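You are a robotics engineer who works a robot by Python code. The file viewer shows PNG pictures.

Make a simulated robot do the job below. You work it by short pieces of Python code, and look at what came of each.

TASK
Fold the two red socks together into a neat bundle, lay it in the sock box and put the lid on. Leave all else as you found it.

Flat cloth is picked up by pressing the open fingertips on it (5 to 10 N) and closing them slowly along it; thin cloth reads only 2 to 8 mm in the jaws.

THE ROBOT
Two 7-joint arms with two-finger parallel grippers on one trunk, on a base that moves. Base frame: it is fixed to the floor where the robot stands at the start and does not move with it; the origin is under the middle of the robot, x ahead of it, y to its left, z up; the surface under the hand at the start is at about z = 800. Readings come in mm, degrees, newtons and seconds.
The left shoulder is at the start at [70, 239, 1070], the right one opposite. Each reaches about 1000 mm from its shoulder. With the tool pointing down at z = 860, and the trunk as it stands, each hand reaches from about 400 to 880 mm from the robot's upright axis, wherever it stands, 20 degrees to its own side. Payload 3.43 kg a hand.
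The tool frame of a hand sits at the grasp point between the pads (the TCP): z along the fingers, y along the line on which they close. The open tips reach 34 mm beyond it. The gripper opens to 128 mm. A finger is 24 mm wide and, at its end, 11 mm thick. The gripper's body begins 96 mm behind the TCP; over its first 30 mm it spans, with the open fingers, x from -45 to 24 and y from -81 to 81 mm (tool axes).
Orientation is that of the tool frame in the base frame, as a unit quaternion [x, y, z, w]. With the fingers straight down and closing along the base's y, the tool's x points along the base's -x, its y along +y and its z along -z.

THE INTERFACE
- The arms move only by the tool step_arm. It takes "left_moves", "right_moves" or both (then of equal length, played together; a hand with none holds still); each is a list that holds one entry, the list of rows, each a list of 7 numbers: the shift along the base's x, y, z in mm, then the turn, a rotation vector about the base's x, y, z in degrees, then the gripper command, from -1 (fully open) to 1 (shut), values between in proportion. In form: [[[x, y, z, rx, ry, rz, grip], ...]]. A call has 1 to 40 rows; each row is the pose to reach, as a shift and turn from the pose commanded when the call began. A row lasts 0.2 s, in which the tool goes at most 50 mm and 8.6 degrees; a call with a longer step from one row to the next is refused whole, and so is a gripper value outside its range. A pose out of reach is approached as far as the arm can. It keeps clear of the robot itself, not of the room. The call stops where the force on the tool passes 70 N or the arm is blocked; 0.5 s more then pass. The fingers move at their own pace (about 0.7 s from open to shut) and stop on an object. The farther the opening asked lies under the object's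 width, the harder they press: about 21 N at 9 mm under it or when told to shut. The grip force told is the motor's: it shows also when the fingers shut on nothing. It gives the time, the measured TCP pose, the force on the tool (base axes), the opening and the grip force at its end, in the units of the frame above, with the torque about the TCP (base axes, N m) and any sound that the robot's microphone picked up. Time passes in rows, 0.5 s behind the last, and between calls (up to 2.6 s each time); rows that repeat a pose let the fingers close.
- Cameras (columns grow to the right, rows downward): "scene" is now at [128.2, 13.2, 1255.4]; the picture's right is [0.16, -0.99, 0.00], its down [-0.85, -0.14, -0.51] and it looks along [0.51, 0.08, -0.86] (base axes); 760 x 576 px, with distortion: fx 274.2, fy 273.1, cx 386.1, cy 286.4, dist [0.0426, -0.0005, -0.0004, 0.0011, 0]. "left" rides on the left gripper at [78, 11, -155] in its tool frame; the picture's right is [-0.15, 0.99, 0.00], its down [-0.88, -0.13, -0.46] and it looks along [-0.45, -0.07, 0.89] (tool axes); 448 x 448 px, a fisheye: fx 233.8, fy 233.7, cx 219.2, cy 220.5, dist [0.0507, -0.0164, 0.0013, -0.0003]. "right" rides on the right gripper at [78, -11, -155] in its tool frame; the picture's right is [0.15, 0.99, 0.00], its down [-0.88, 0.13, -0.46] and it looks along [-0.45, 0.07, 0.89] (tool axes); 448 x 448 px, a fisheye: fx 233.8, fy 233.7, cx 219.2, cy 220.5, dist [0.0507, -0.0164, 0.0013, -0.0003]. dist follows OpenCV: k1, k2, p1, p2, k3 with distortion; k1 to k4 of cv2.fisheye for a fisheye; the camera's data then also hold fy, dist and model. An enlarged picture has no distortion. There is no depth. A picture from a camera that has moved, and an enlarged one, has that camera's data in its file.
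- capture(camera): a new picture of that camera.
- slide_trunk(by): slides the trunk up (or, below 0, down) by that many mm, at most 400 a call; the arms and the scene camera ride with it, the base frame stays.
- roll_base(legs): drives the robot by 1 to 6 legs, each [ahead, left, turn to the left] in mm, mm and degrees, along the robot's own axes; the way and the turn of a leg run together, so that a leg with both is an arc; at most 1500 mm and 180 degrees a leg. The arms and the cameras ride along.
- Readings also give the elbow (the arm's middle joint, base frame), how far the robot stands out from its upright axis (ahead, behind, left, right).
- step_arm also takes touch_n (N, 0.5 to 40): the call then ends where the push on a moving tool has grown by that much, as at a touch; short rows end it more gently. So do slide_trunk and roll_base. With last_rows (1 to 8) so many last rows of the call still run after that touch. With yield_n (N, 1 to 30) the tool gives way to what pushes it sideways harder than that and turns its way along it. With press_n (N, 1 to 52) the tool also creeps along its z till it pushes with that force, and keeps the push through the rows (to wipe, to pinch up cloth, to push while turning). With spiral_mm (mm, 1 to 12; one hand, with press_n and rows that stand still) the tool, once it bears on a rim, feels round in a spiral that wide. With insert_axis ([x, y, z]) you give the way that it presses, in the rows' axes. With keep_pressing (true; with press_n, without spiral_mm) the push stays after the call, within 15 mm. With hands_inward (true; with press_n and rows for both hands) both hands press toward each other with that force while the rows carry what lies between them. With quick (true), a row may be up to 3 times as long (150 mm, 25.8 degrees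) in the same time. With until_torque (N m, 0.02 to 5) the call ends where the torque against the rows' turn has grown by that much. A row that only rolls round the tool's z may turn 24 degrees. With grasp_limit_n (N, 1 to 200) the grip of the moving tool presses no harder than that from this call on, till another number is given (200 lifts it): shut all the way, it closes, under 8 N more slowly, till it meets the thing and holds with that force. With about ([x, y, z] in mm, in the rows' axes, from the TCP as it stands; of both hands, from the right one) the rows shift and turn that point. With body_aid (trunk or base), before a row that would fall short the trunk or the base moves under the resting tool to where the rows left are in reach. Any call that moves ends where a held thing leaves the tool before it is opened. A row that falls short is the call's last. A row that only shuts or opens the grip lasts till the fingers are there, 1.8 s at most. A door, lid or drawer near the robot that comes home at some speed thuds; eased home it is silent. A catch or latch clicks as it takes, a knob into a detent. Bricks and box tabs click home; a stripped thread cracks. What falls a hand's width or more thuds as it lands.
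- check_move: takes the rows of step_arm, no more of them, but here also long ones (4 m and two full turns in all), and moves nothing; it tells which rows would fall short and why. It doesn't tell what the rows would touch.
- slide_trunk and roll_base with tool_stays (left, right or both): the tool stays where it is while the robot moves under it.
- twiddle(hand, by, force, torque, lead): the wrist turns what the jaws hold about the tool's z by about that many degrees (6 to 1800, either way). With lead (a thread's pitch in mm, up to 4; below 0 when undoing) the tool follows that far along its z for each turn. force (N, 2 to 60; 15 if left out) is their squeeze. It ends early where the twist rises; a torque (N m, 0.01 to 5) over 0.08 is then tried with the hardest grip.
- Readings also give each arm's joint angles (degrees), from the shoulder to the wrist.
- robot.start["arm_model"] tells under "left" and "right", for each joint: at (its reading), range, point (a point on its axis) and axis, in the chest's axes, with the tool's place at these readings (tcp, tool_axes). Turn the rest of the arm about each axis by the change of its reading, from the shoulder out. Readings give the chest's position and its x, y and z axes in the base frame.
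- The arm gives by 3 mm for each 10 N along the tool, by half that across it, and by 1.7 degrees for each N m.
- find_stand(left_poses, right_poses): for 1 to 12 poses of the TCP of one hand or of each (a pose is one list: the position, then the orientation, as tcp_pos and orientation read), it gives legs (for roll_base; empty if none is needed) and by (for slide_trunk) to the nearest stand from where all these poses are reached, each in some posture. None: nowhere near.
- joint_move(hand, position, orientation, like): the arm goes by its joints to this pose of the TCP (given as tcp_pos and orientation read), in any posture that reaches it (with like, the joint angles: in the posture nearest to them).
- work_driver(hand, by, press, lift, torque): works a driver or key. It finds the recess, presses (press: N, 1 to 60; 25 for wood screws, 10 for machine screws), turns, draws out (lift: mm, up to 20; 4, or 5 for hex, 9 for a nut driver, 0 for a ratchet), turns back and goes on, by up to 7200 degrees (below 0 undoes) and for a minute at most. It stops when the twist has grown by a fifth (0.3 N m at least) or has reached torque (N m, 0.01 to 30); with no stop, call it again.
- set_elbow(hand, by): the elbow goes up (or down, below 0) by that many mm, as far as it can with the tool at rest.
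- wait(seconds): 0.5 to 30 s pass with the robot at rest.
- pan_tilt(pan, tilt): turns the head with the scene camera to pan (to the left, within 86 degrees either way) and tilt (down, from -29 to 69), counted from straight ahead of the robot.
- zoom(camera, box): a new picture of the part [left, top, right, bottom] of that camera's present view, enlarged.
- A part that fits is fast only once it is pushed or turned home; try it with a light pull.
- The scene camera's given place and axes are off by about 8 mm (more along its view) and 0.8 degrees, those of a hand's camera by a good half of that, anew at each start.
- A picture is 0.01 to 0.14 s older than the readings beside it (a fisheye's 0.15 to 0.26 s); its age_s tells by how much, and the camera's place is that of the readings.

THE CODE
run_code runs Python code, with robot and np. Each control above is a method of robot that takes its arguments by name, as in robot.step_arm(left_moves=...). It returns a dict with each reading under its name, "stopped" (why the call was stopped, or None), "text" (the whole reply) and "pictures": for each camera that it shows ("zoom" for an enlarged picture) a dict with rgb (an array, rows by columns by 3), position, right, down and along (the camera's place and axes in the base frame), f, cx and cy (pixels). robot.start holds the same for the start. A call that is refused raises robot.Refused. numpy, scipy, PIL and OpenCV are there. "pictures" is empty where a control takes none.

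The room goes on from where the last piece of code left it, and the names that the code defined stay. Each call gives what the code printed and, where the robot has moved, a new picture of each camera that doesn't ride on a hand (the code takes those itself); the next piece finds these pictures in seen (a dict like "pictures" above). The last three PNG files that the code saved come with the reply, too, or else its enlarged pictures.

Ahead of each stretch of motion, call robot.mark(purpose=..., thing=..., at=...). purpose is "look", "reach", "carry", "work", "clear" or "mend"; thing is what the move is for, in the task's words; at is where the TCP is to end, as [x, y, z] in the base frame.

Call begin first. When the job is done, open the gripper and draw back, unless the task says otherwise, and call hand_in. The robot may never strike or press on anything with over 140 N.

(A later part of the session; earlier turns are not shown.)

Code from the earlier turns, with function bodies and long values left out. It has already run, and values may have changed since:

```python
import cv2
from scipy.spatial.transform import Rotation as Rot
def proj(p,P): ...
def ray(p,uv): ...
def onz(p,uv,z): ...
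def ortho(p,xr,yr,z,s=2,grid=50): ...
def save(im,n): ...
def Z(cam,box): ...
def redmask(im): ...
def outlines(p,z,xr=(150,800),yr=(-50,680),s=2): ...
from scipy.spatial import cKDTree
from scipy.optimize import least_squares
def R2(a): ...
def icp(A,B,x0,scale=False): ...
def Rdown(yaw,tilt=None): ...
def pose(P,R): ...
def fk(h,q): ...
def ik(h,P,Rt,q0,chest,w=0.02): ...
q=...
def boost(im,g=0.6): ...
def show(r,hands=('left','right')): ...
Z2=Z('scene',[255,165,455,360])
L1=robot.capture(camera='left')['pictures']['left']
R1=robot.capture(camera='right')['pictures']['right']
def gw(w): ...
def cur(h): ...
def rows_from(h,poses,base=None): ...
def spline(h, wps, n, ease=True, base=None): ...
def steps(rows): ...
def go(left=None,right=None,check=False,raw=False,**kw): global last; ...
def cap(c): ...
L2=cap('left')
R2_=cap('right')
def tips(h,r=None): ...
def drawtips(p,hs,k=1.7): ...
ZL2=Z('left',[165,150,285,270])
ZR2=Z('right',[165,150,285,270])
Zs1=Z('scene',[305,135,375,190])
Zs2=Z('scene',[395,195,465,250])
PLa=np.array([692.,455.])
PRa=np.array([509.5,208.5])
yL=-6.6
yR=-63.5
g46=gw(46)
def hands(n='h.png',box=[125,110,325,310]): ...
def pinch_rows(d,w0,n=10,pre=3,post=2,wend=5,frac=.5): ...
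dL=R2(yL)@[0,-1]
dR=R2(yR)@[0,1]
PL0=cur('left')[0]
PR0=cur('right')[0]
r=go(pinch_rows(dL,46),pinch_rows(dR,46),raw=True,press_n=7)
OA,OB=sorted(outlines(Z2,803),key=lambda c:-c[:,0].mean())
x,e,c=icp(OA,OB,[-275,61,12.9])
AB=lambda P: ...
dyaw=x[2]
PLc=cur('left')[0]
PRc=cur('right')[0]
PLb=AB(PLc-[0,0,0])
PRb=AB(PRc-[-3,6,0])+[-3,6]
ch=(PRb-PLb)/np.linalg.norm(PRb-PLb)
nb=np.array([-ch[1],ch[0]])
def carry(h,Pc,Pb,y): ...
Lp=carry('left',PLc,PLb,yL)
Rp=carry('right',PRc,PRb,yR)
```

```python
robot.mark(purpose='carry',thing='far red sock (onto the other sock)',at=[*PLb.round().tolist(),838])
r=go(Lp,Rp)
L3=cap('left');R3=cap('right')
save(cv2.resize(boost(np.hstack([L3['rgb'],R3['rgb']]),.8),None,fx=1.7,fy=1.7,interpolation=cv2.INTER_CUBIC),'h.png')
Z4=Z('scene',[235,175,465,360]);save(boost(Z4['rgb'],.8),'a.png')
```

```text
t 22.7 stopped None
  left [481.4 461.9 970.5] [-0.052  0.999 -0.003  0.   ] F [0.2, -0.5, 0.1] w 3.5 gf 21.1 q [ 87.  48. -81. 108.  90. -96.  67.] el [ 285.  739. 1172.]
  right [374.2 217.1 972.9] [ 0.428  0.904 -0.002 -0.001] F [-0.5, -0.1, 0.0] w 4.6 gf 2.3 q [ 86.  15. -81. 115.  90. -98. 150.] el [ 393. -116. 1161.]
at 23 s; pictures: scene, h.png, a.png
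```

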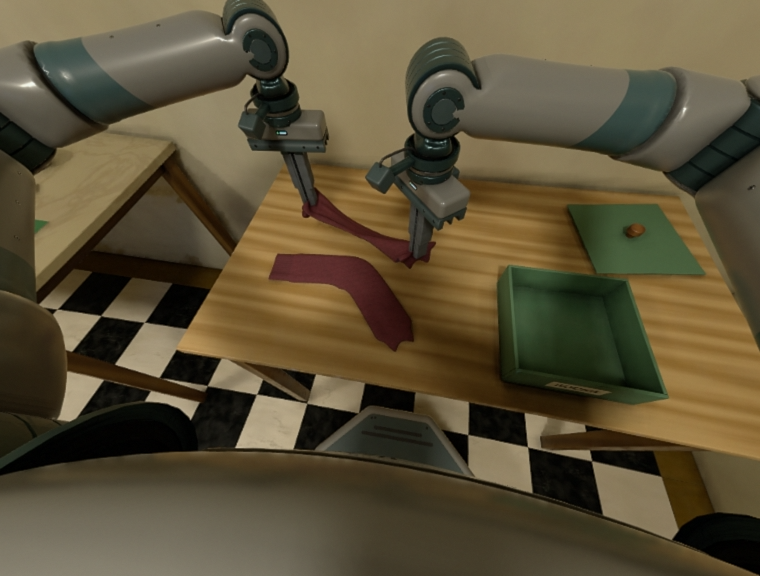

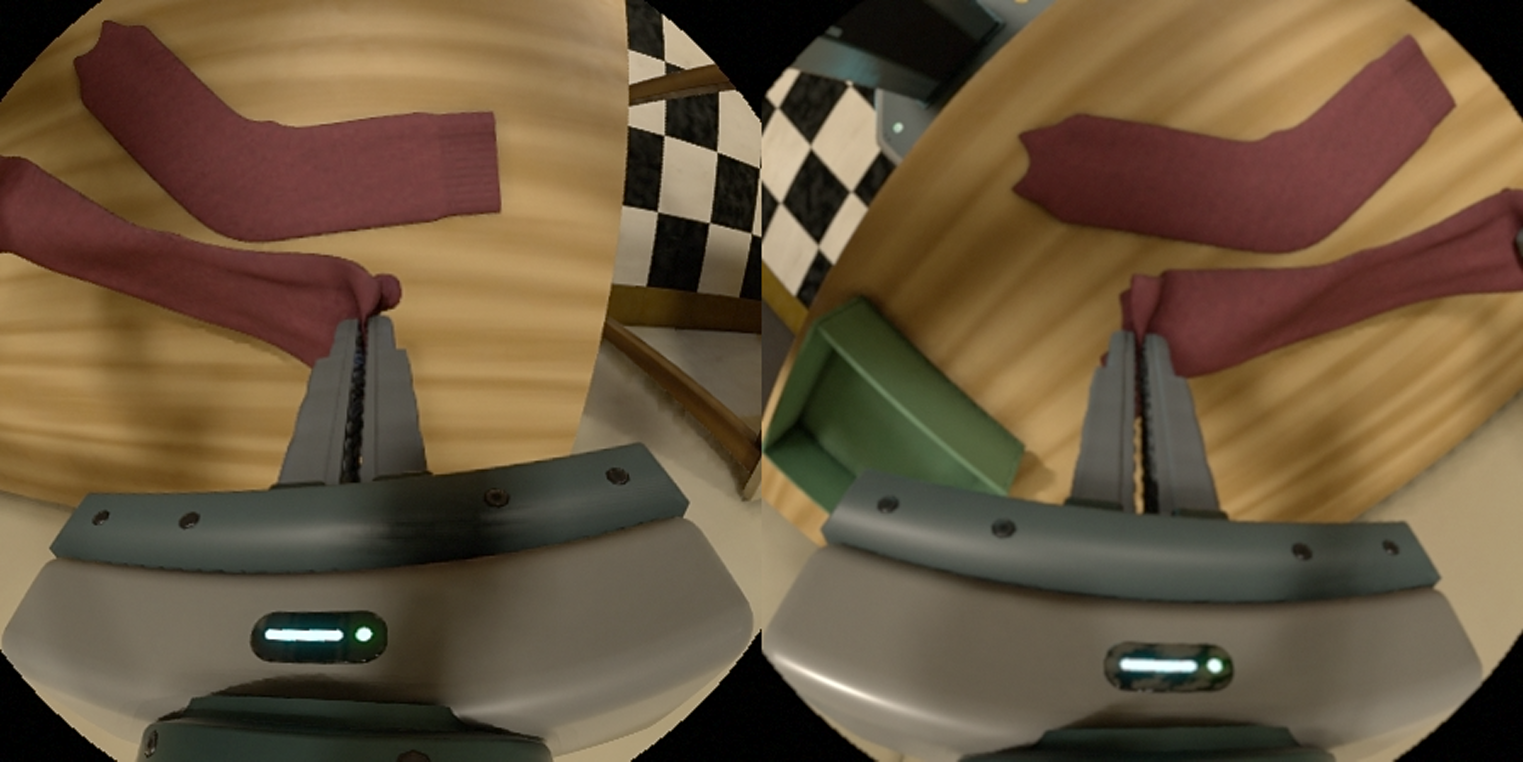

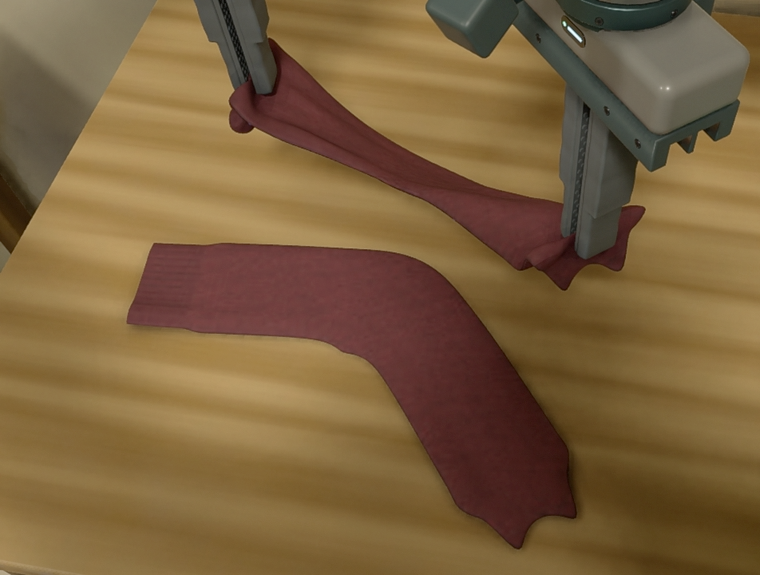

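```python
# rotate hand-camera pictures so the fingertips match their known place
def fixrot(pz,h,uv_obs,k=1.7):
    T=tips(h)[[0,4]]
    a=ray(pz,(np.array(uv_obs)+.5)/k-.5); b=T-pz['position']; b/=np.linalg.norm(b,axis=1,keepdims=True)
    a=a.mean(0);b=b.mean(0);a/=np.linalg.norm(a);b/=np.linalg.norm(b)
    return a,b
# offsets seen at the fingertips (camera frame, mm at the tips' depth), from the earlier enlarged pictures
def camfix(pz,du,dv,k=1.7):
    return np.array([du,dv])/(pz['f']*k)*197
OFF={'left':camfix(ZL2,-39,-28),'right':camfix(ZR2,-5,47)};print(OFF)
def fix(p,h):
    q=dict(p);o=OFF[h]
    # half as a shift, half as a turn
    sh=-(o[0]*p['right']+o[1]*p['down'])*.7
    q['position']=p['position']+sh
    Rr=Rot.from_rotvec((-o[0]*p['down']+o[1]*p['right'])*.3/197)
    for k in ('right','down','along'): q[k]=Rr.apply(p[k])
    return q
L3f=fix(L3,'left');R3f=fix(R3,'right')
for nm,pp in (('L',L3f),('R',R3f)):
    O=outlines(pp,803,xr=(180,452),yr=(170,600)); O=min(O,key=lambda c:c[:,0].mean())
    print(nm,icp(OB,O,[0,0,0,1],True))
Pl=cur('left')[0]-[0,0,36];Pr=cur('right')[0]-[0,0,36]
n3=np.array([*nb,0]);c3=np.array([*ch,0])
for pp,uvs in ((L3f,[(120,288),(170,310),(230,332)]),(R3f,[(560,328),(618,308),(670,298)])):
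    for uv in uvs:
        d=ray(pp,np.array(uv)/1.7)[0]
        print([ (round(((q:=pp['position']+d*(z-pp['position'][2])/d[2])-Pl)@n3),round((q-Pl)@c3),round(z-Pl[2])) for z in (880,860,840,825)])
for uv in [(380,135),(440,168),(490,187)]:
    pp=Z4;d=ray(pp,uv)[0]
    print('S',[ (round(((q:=pp['position']+d*(z-pp['position'][2])/d[2])-Pl)@n3),round((q-Pl)@c3),round(z-Pl[2])) for z in (880,860,840,825)])
```

```text
{'left': array([-5.42481307, -3.89473759]), 'right': array([-0.69548885,  6.53759523])}
L (array([ 8.29172314, 12.57966489, -0.43595736,  0.96544141]), np.float64(0.7034977375563145), array([340.28524083, 348.80623067]))
R (array([ 4.03525894,  6.58949904, -0.26910484,  0.97718084]), np.float64(0.8397427226056261), array([340.28524083, 348.80623067]))
[(49, 169, -54), (58, 181, -74), (68, 192, -94), (75, 201, -110)]
[(52, 126, -54), (62, 134, -74), (72, 143, -94), (79, 149, -110)]
[(53, 79, -54), (63, 84, -74), (73, 88, -94), (80, 92, -110)]
[(46, 144, -54), (56, 137, -74), (66, 129, -94), (73, 123, -110)]
[(44, 96, -54), (54, 84, -74), (64, 73, -94), (71, 64, -110)]
[(49, 47, -54), (59, 31, -74), (69, 16, -94), (77, 4, -110)]
S [(48, 67, -54), (63, 53, -74), (77, 39, -94), (88, 29, -110)]
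S [(45, 126, -54), (60, 115, -74), (74, 104, -94), (85, 95, -110)]
S [(50, 169, -54), (65, 159, -74), (80, 150, -94), (91, 142, -110)]
at 23 s; pictures: none, as the robot has not moved
```

```python
CAL={k:np.zeros(6) for k in ('scene','left','right')}
def cal(p,cam,x=None):
    x=CAL[cam] if x is None else x
    q=dict(p);B=np.stack([p['right'],p['down'],p['along']],1)
    q['position']=p['position']+B@x[:3]
    B2=B@Rot.from_rotvec(x[3:],degrees=True).as_matrix()
    q['right'],q['down'],q['along']=B2.T
    return q
def pixcont(p,k=3):
    im=cv2.resize(p['rgb'],None,fx=k,fy=k,interpolation=cv2.INTER_CUBIC)
    m=cv2.morphologyEx(redmask(im),cv2.MORPH_OPEN,np.ones((5,5),np.uint8))
    cs,_=cv2.findContours(m,cv2.RETR_EXTERNAL,cv2.CHAIN_APPROX_NONE)
    return np.vstack([(c[:,0]+.5)/k-.5 for c in cs if cv2.contourArea(c)>300*k*k])
ref=pixcont(Z2)
refW=onz(Z2,ref,802)[:,:2];tA=cKDTree(refW)
obs=[]
for pp,cam,onlyB in ((L1,'left',0),(L2,'left',0),(L3,'left',1),(R1,'right',0),(R2_,'right',0),(R3,'right',1)):
    try: uv=pixcont(pp)[::12]
    except Exception as ex: print(ex);continue
    W=onz(pp,uv,802)[:,:2];d=tA.query(W)[0]
    ok=(d<16)&(np.hypot(*(uv-[220,220]).T)<235)&(uv[:,1]>4)&(uv[:,0]>4)&(uv[:,0]<443)
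    if onlyB: ok&=W[:,0]<447
    obs.append((pp,cam,uv[ok]));print(cam,ok.sum())
r7={'left_tcp_pos':[695.3,453.7,901.1],'left_orientation':[0.058,0.998,0,0.001],'left_grip_width':46.7,'right_tcp_pos':[510.8,203.5,898.9],'right_orientation':[0.526,0.85,0,0],'right_grip_width':46.4}
tl=tips('left',r7);tr=tips('right',r7);k=1.7
tobs=[(ZL2,'left',tl[[0,4]],(np.array([(143,269),(485,224)])+.5)/k-.5),
      (ZR2,'right',tr[[0,4]],(np.array([(189,279),(531,327)])+.5)/k-.5),
      (Zs1,'scene',tl[[4,0]],np.array([(292,352),(465,383)])),
      (Zs2,'scene',tr[[4,7]],np.array([(256,266),(344,247)]))]
def resid(X):
    C={'scene':X[:6],'left':X[6:12],'right':X[12:]}
    t=cKDTree(onz(cal(Z2,'scene',C['scene']),ref,802)[:,:2]);out=[]
    for pp,cam,uv in obs:
        out.append(t.query(onz(cal(pp,cam,C[cam]),uv,802)[:,:2])[0]*.5)
    for pp,cam,T,uv in tobs:
        q=cal(pp,cam,C[cam]);dep=(T-q['position'])@q['along']
        out.append(((proj(q,T)-uv)*dep[:,None]/q['f']).ravel()*(1.5 if cam!='scene' else .7))
    out.append(X/np.r_[6,6,10,.6,.6,.6,3.5,3.5,5,.35,.35,.35,3.5,3.5,5,.35,.35,.35])
    return np.concatenate(out)
s=least_squares(resid,np.zeros(18),loss='soft_l1',f_scale=1,x_scale=np.tile([5,5,5,.5,.5,.5],3),diff_step=None,max_nfev=60)
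print(s.x.reshape(3,6).round(2));rr=resid(s.x);i=0
for pp,cam,uv in obs: print(cam,np.median(rr[i:i+len(uv)]*2).round(2));i+=len(uv)
print(rr[i:i+16].round(1))
```

```text
left 138
left 127
left 151
right 128
right 202
right 148
[[-4.79 -3.09 24.72  0.09 -0.11  0.38]
 [ 6.33  1.93  2.41  0.14 -0.18 -1.09]
 [ 2.66 -9.47 -1.17 -0.72 -0.34 -0.18]]
left 2.07
left 0.72
left 0.71
right 1.77
right 0.7
right 0.88
[ 1.4  2.7 -0.6  3.5  0.5  1.  -3.2  0.4  0.5 -2.4 -0.3 -2.6  0.3  0.2
  1.8 -0.5]
at 23 s; pictures: none, as the robot has not moved
```

```python
CAL={'scene':s.x[:6],'left':s.x[6:12],'right':s.x[12:]}
Z2c=cal(Z2,'scene')
OA,OB=sorted(outlines(Z2c,802),key=lambda c:-c[:,0].mean())
x,e,c=icp(OA,OB,[-270,60,12.9]);print(x,e)
PLb=AB(PLc);PRb=AB(PRc);dyaw=x[2]
ch=(PRb-PLb)/np.linalg.norm(PRb-PLb);nb=np.array([-ch[1],ch[0]]);print(PLb,PRb,nb,((OB-PLb)@nb).max())
def ov(p,cam,xr,yr,z=802,s=2,pts=(),cont=None,grid=50,g=.75):
    im=boost(ortho(cal(p,cam),xr,yr,z,s,grid),g)
    f=lambda P:(int(round((yr[1]-P[1])*s)),int(round((xr[1]-P[0])*s)))
    if cont is not None:
        for P in cont[::8]: cv2.circle(im,f(P),1,(0,255,255),-1)
    for P in pts: cv2.circle(im,f(P),4,(0,255,0),1)
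    return im
save(np.vstack([np.hstack([ov(Z4,'scene',(180,480),(170,600),s=1.7,pts=[PLb,PRb],cont=OB),ov(L3,'left',(180,480),(170,600),s=1.7,pts=[PLb,PRb],cont=OB)]),
 np.hstack([ov(R3,'right',(180,480),(170,600),s=1.7,pts=[PLb,PRb],cont=OB),ov(Z2,'scene',(440,740),(120,550),s=1.7,pts=[PLc,PRc,PL0,PR0],cont=OA)])]),'o.png')
```

```text
[-265.96395928   61.46540311   12.84877656] 0.4121177276719037
[394.94628291 507.12384333] [285.55133753 259.59882253] [ 0.9146546  -0.40423627] 105.67099908072518
at 23 s; pictures: o.png
```

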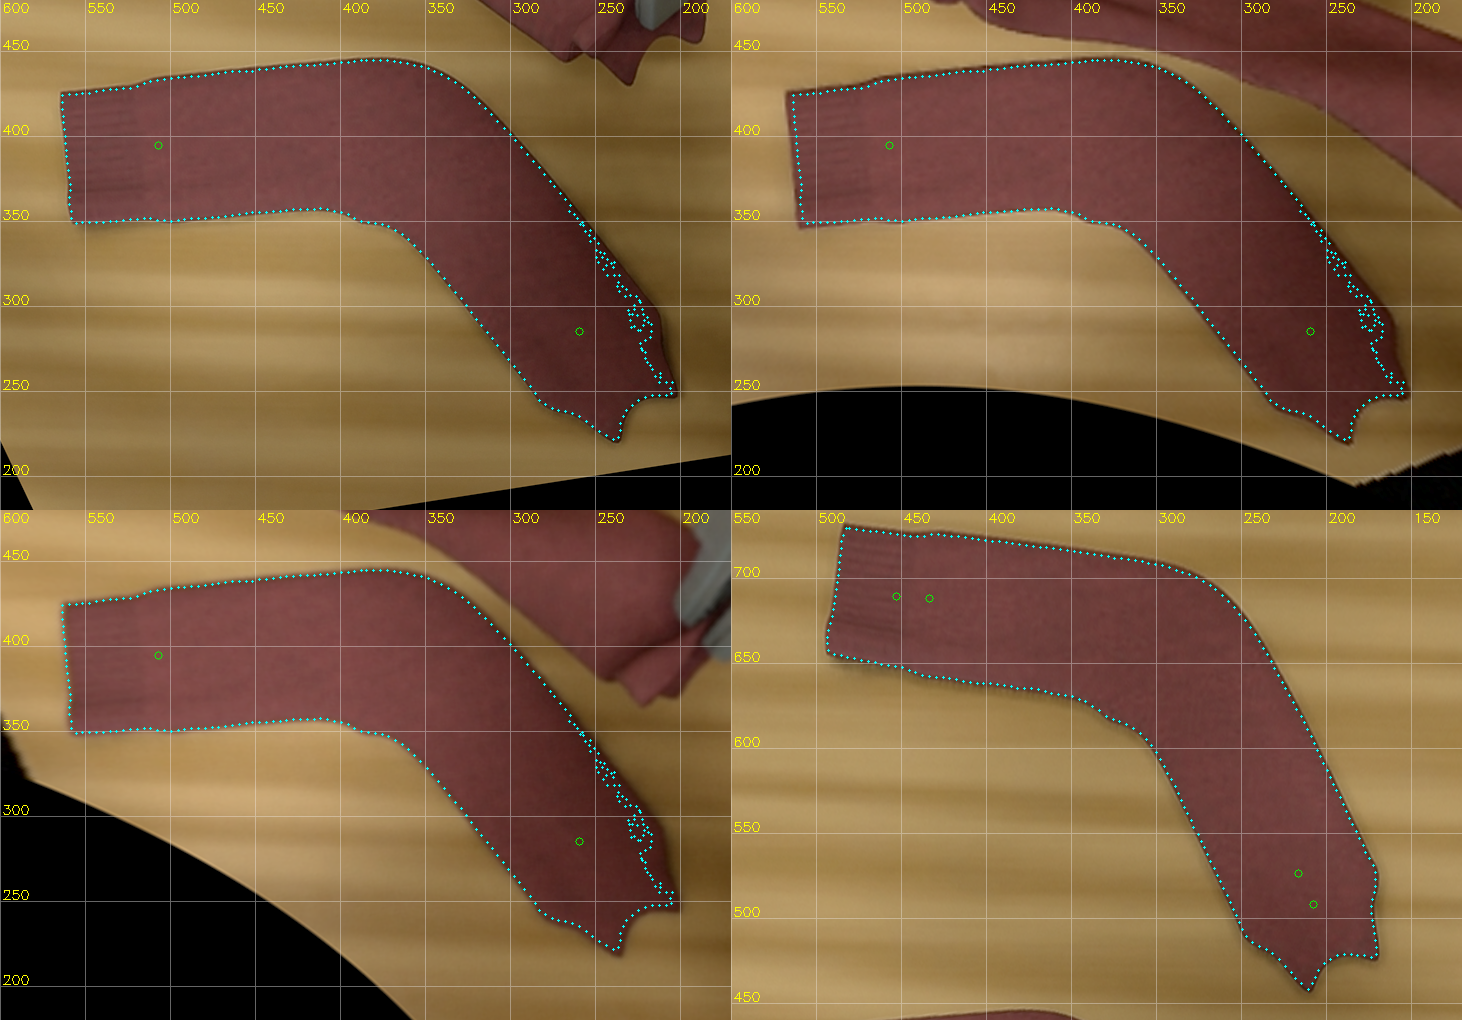

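```python
def lay(h,Pb,y):
    R=Rdown(y+dyaw)
    return spline(h,[(.32,[*(Pb+nb*50),838+85],R,1),(.56,[*(Pb+nb*25),838+57],R,1),(.8,[*(Pb+nb*7),838+28],R,1),(1,[*Pb,846],R,1)],13)
r=go(lay('left',PLb,yL),lay('right',PRb,yR))
def look(xr=(180,480),yr=(170,600),z=804,pts=(),cont=None,box=[235,200,465,370],s=1.7):
    global Lc,Rc,Sc
    Lc=cap('left');Rc=cap('right');Sc=Z('scene',box)
    save(cv2.resize(boost(np.hstack([Lc['rgb'],Rc['rgb']]),.75),None,fx=1.7,fy=1.7,interpolation=cv2.INTER_CUBIC),'h.png')
    save(boost(Sc['rgb'],.75),'a.png')
    a=[ov(pp,cm,xr,yr,z,s,pts,cont) for pp,cm in ((Sc,'scene'),(Lc,'left'),(Rc,'right'))]
    save(np.vstack([np.hstack(a[:2]),np.hstack([a[2],a[2]*0])]),'o.png')
OB=AB and (OA-c)@R2(x[2]).T+c+x[:2]
look(cont=OB)
```

```text
t 26.2 stopped None
  left [393.7 508.  847.9] [-0.056  0.998  0.    -0.002] F [-0.6, -0.1, 0.6] w 3.5 gf 21.4 q [ 75.  59. -88. 122.  78. -86.  70.] el [ 215.  793. 1120.]
  right [283.8 260.  844.1] [ 0.428  0.904  0.001 -0.002] F [0.5, -0.9, 0.3] w 4.6 gf 2.3 q [ 75.   8. -93. 122.  75. -93. 164.] el [ 383.  -63. 1073.]
at 26 s; pictures: scene, h.png, a.png, o.png
```

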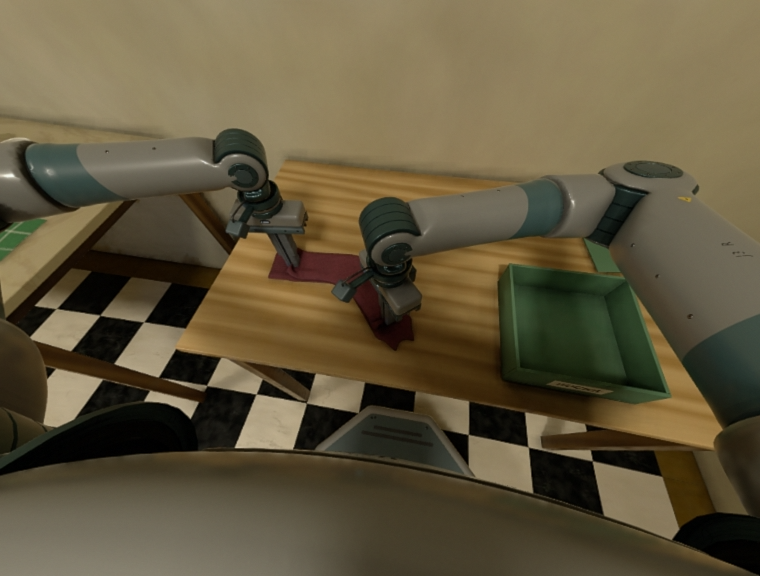

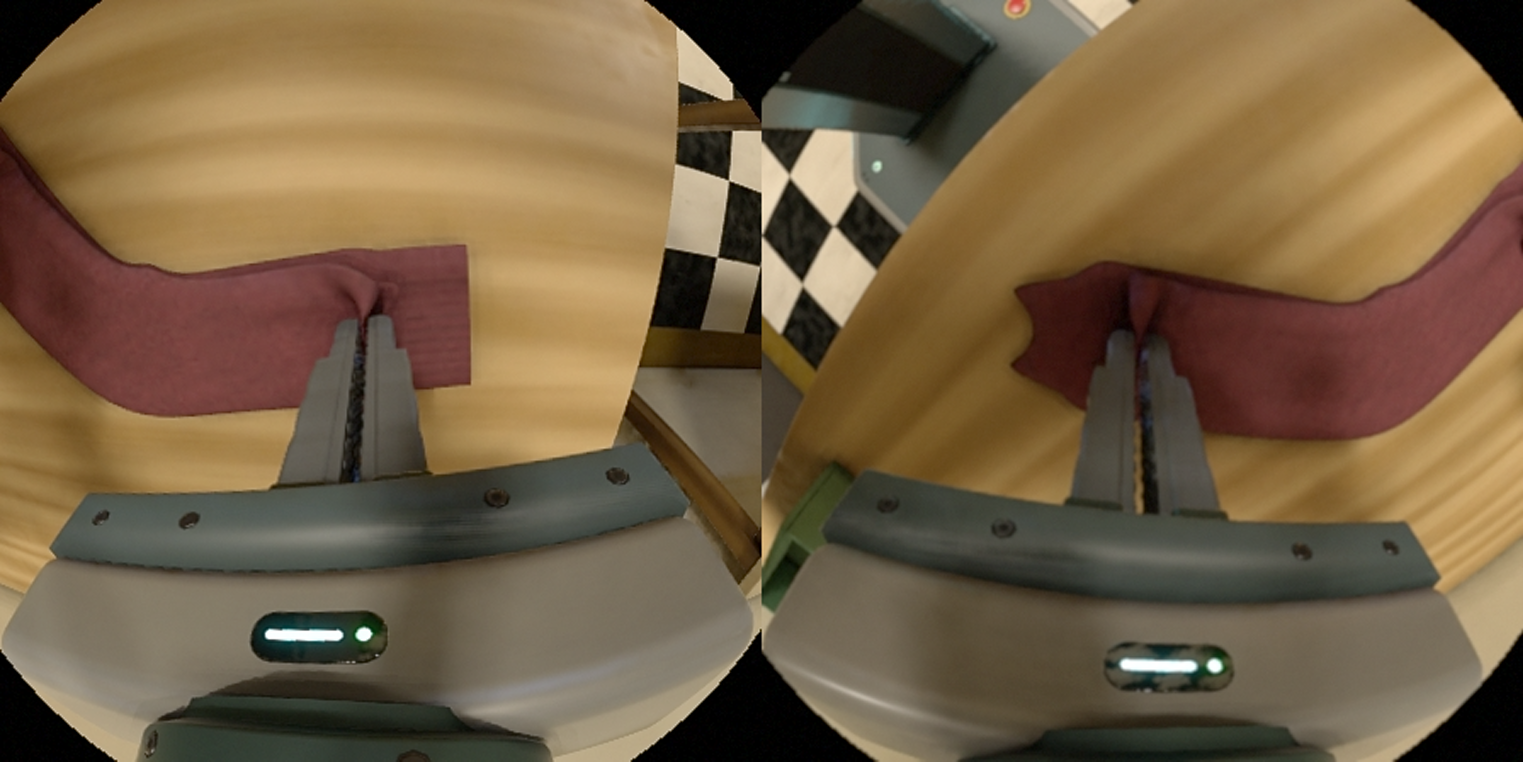

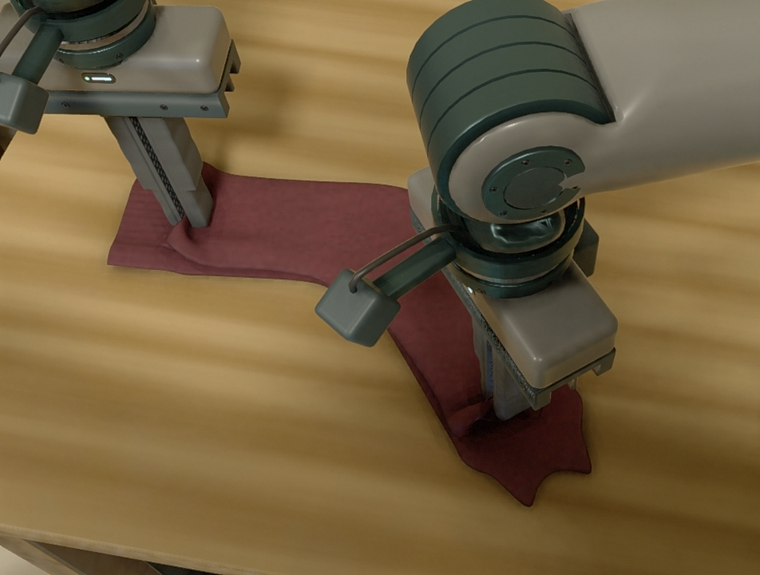

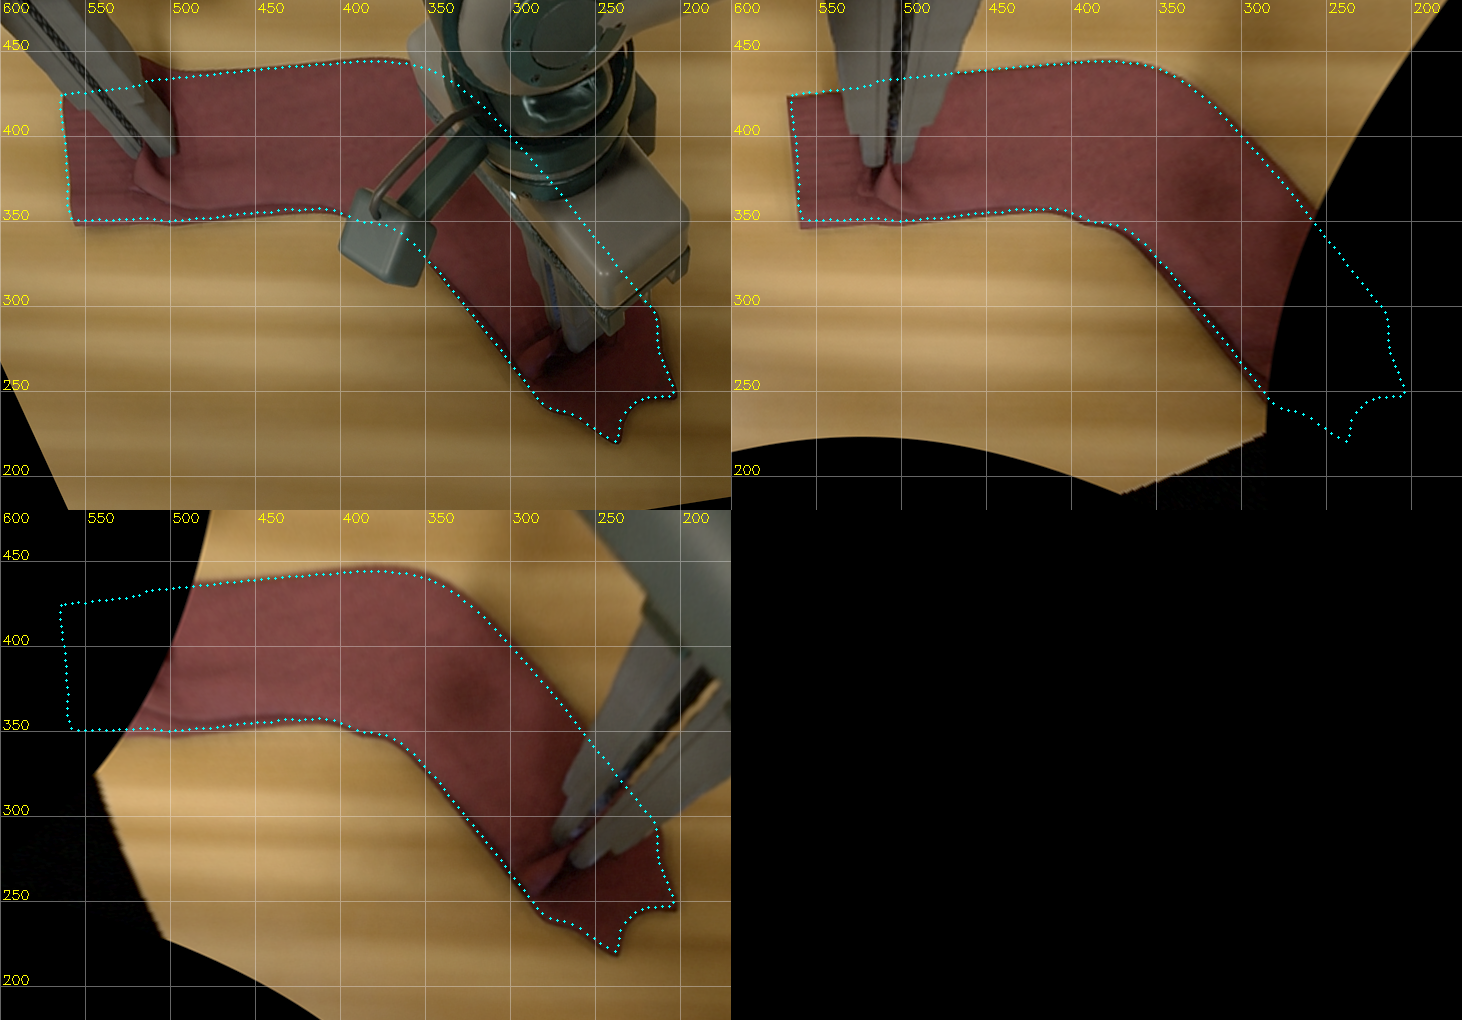

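```python
yLb=yL+dyaw;yRb=yR+dyaw
dLb=R2(yLb)@[0,-1];dRb=R2(yRb)@[0,1]
def unpinch(h,Pb,d,w1,z,n=8,w0=5):
    P=cur(h)[0];a=np.array([*Pb,z])-P;d=np.array([*d,0.])
    rows=[[*map(float,a*.6),0,0,0,1.0],[*map(float,a),0,0,0,1.0]]
    for w in np.linspace(w0,w1,n+1)[1:]:
        rows.append([*map(float,a-d*(w-w0)/2),0,0,0,gw(w)])
    return rows
robot.mark(purpose='work',thing='far red sock (spread its ends on the other)',at=[392,527,839])
r=go(unpinch('left',PLb-nb*2,dLb,48,839.5),unpinch('right',PRb-nb*2,dRb,48,839.5),raw=True,press_n=1.5)
look(cont=OB);hands('h.png');
```

```text
t 28.9 stopped None
  left [390.8 529.1 839.2] [-0.056  0.998  0.    -0.002] F [-1.0, 0.3, 1.2] w 48.2 gf 0.1 q [ 74.  62. -88. 122.  77. -84.  67.] el [ 197.  805. 1119.]
  right [267.3 247.8 841.2] [ 0.428  0.904  0.001 -0.001] F [0.7, 0.3, 1.2] w 48.4 gf 0.2 q [ 74.   9. -94. 125.  74. -94. 166.] el [ 383.  -70. 1062.]
at 29 s; pictures: scene, a.png, o.png, h.png
```

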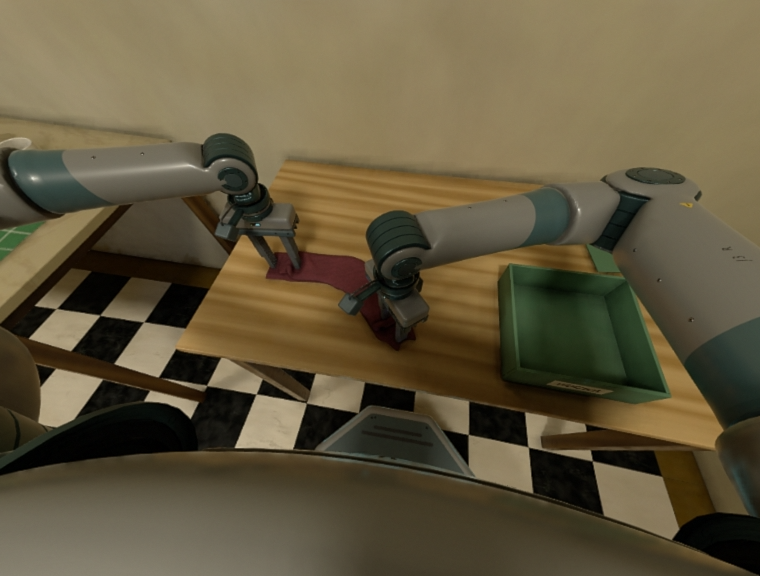

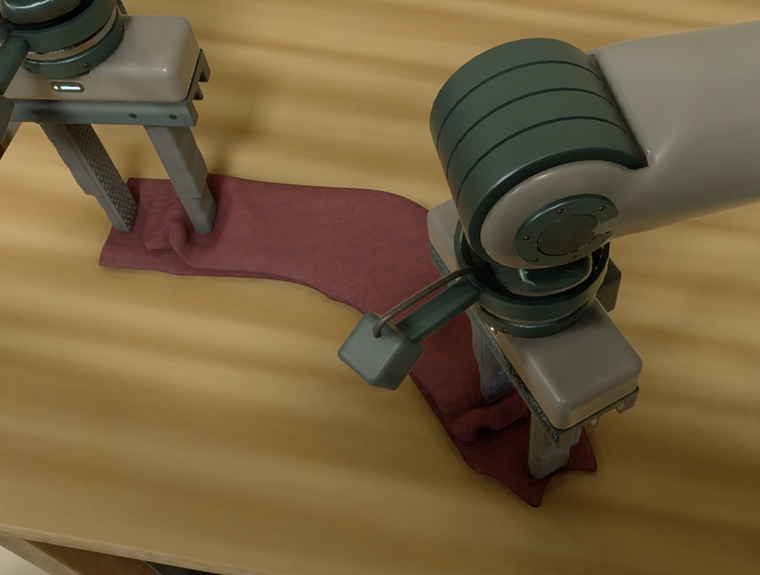

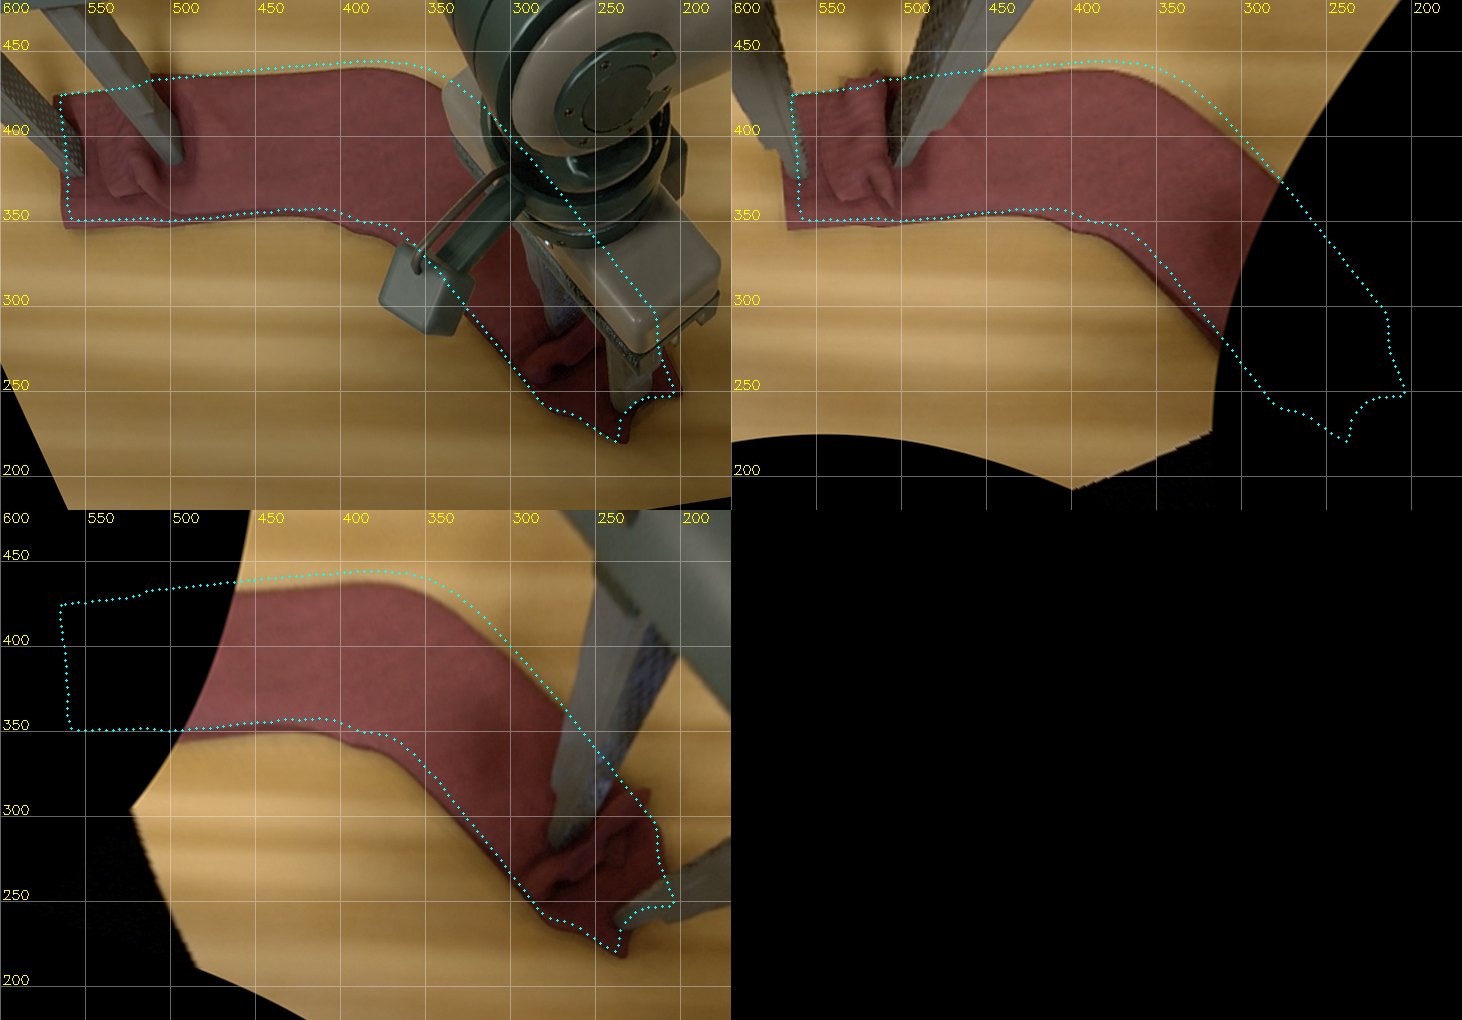

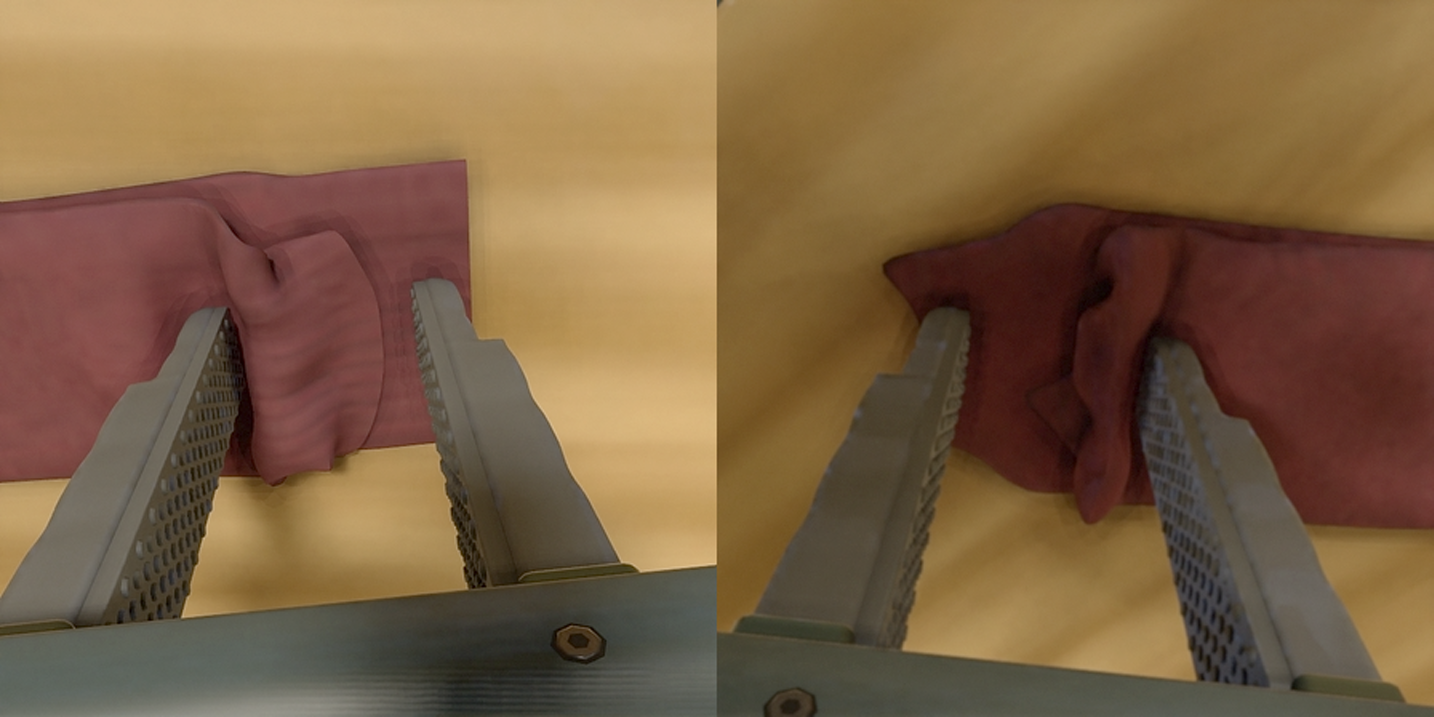

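```python
a=Z('left',[170,130,280,240]);b=Z('right',[165,150,275,260])
save(cv2.resize(np.hstack([boost(a['rgb'],.6),boost(b['rgb'],.45)]),None,fx=1.7,fy=1.7,interpolation=cv2.INTER_CUBIC),'h.png')
a=Z('scene',[260,240,320,285]);b=Z('scene',[360,305,425,355])
save(np.hstack([boost(a['rgb'],.6),boost(b['rgb'],.45)]),'a.png')
```

```text
at 29 s; pictures: h.png, a.png
```

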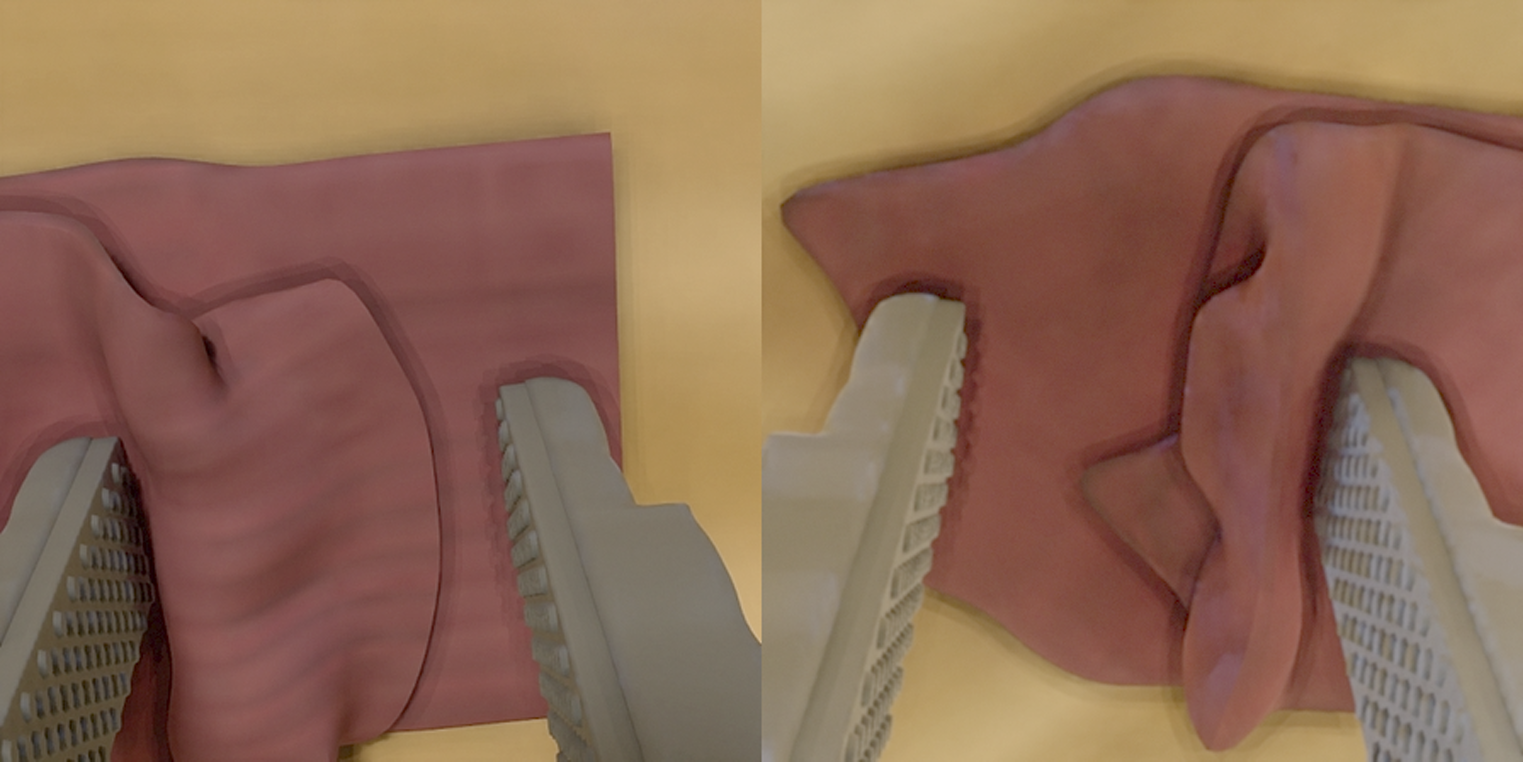

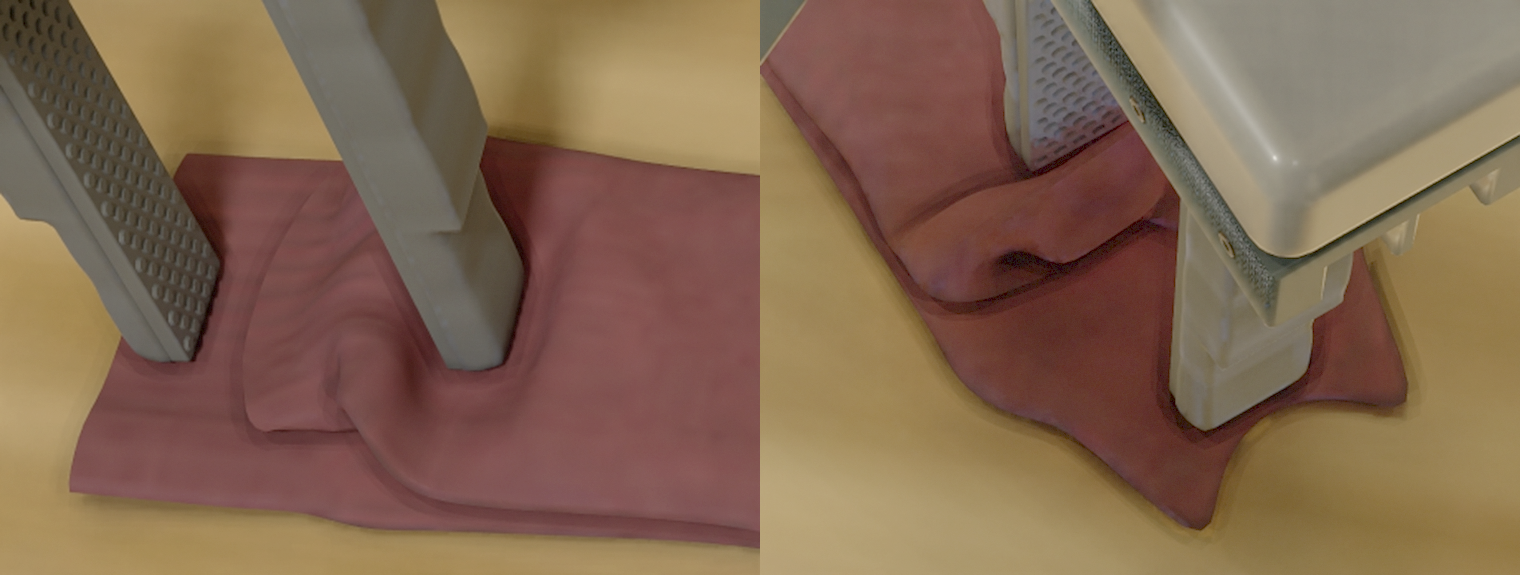

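```python
def redmask(im):
    f=cv2.GaussianBlur(im,(0,0),0.8).astype(float)+1
    return ((f[...,0]/f[...,1]>1.55)&(f[...,2]/f[...,1]>0.55)&(f[...,0]>15)).astype(np.uint8)
def fitline(P):
    m=P.mean(0);u=np.linalg.svd(P-m)[2][0];return m,u
def isect(a,b):
    t=np.linalg.solve(np.stack([a[1],-b[1]],1),b[0]-a[0]);return a[0]+a[1]*t[0]
def heel(pp,cam,z=804):
    O=max(outlines(cal(pp,cam),z,xr=(200,480),yr=(200,600)),key=len);x_,y_=O.T
    li=fitline(O[(y_>415)&(y_<460)&(x_<380)]);lo=fitline(O[(y_>395)&(y_<445)&(x_>410)])
    fi=fitline(O[(y_>322)&(y_<360)&(x_<345)]);fo=fitline(O[(y_>285)&(y_<325)&(x_>365)])
    I=isect(li,fi);Q=isect(lo,fo)
    print(cam,'inner',I.round(1),'outer',Q.round(1),[np.degrees(np.arctan2(*l[1][::-1])).round(1)%180 for l in (li,lo,fi,fo)])
    return I,Q
for pp,cm in ((Lc,'left'),(Rc,'right')):
    I,Q=heel(pp,cm)
print((I+Q)/2,np.degrees(np.arctan2(*(Q-I)[::-1])))
save(np.hstack([ov(Lc,'left',(240,480),(250,520),804,2.6,[I,Q,(I+Q)/2]),ov(Rc,'right',(240,480),(250,520),804,2.6,[I,Q,(I+Q)/2])]),'o.png')
```

```text
left inner [351.7 385.5] outer [441.7 355.9] [np.float64(88.5), np.float64(94.3), np.float64(44.69999999999999), np.float64(47.6)]
right inner [351.  384.4] outer [440.7 351.8] [np.float64(91.9), np.float64(94.8), np.float64(44.80000000000001), np.float64(46.0)]
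[395.84699812 368.08457329] -20.01716926616662
at 29 s; pictures: o.png
```

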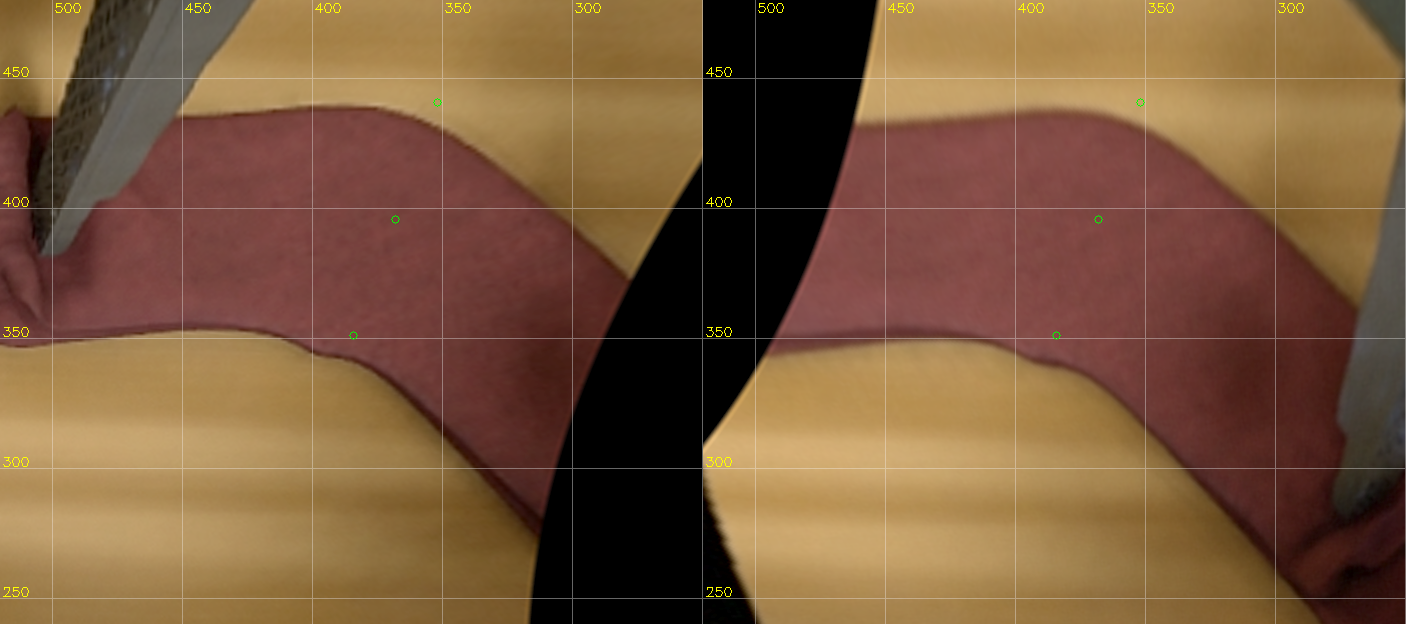

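```python
PH=np.array([388.5,368.]);yH=-20.5;wH=56
Pl=cur('left')[0];Pr=cur('right')[0]
Lp=spline('left',[(.2,Pl+[0,0,32],Rdown(yLb),gw(48)),(.55,Pl+[15,70,105],Rdown(yLb),gw(90)),(1,[440,660,1010],Rdown(yLb),-1)],10)
Rp=spline('right',[(.25,Pr+[2,2,34],Rdown(yRb),gw(48)),(.5,[320,300,885],Rdown(-36),gw(52)),(.8,[*(PH-[3,3]),870],Rdown(yH),gw(wH)),(1,[*PH,847],Rdown(yH),gw(wH))],10)
go(Lp,Rp,check=True)
robot.mark(purpose='reach',thing='both red socks at the heel',at=[*PH.tolist(),839])
r=go(Lp,Rp)
look(pts=[PH])
```

```text
left (np.float64(42.3), np.float64(0.1))
right (np.float64(45.9), np.float64(7.3))
every row is in reach
t 31.5 stopped None
  left [ 439.4  659.9 1011.4] [-0.055  0.998 -0.001 -0.001] F [-0.4, 0.2, 0.3] w 128.2 gf 0.1 q [  88.   69.  -77.  106.   92. -100.   44.] el [ 153.  834. 1185.]
  right [388.7 368.6 842. ] [ 0.178  0.984 -0.001  0.001] F [0.0, 0.2, -0.9] w 56.5 gf 0.2 q [ 78.  -4. -92.  91.  77. -89. 116.] el [ 383.   29. 1096.]
at 32 s; pictures: scene, h.png, a.png, o.png
```

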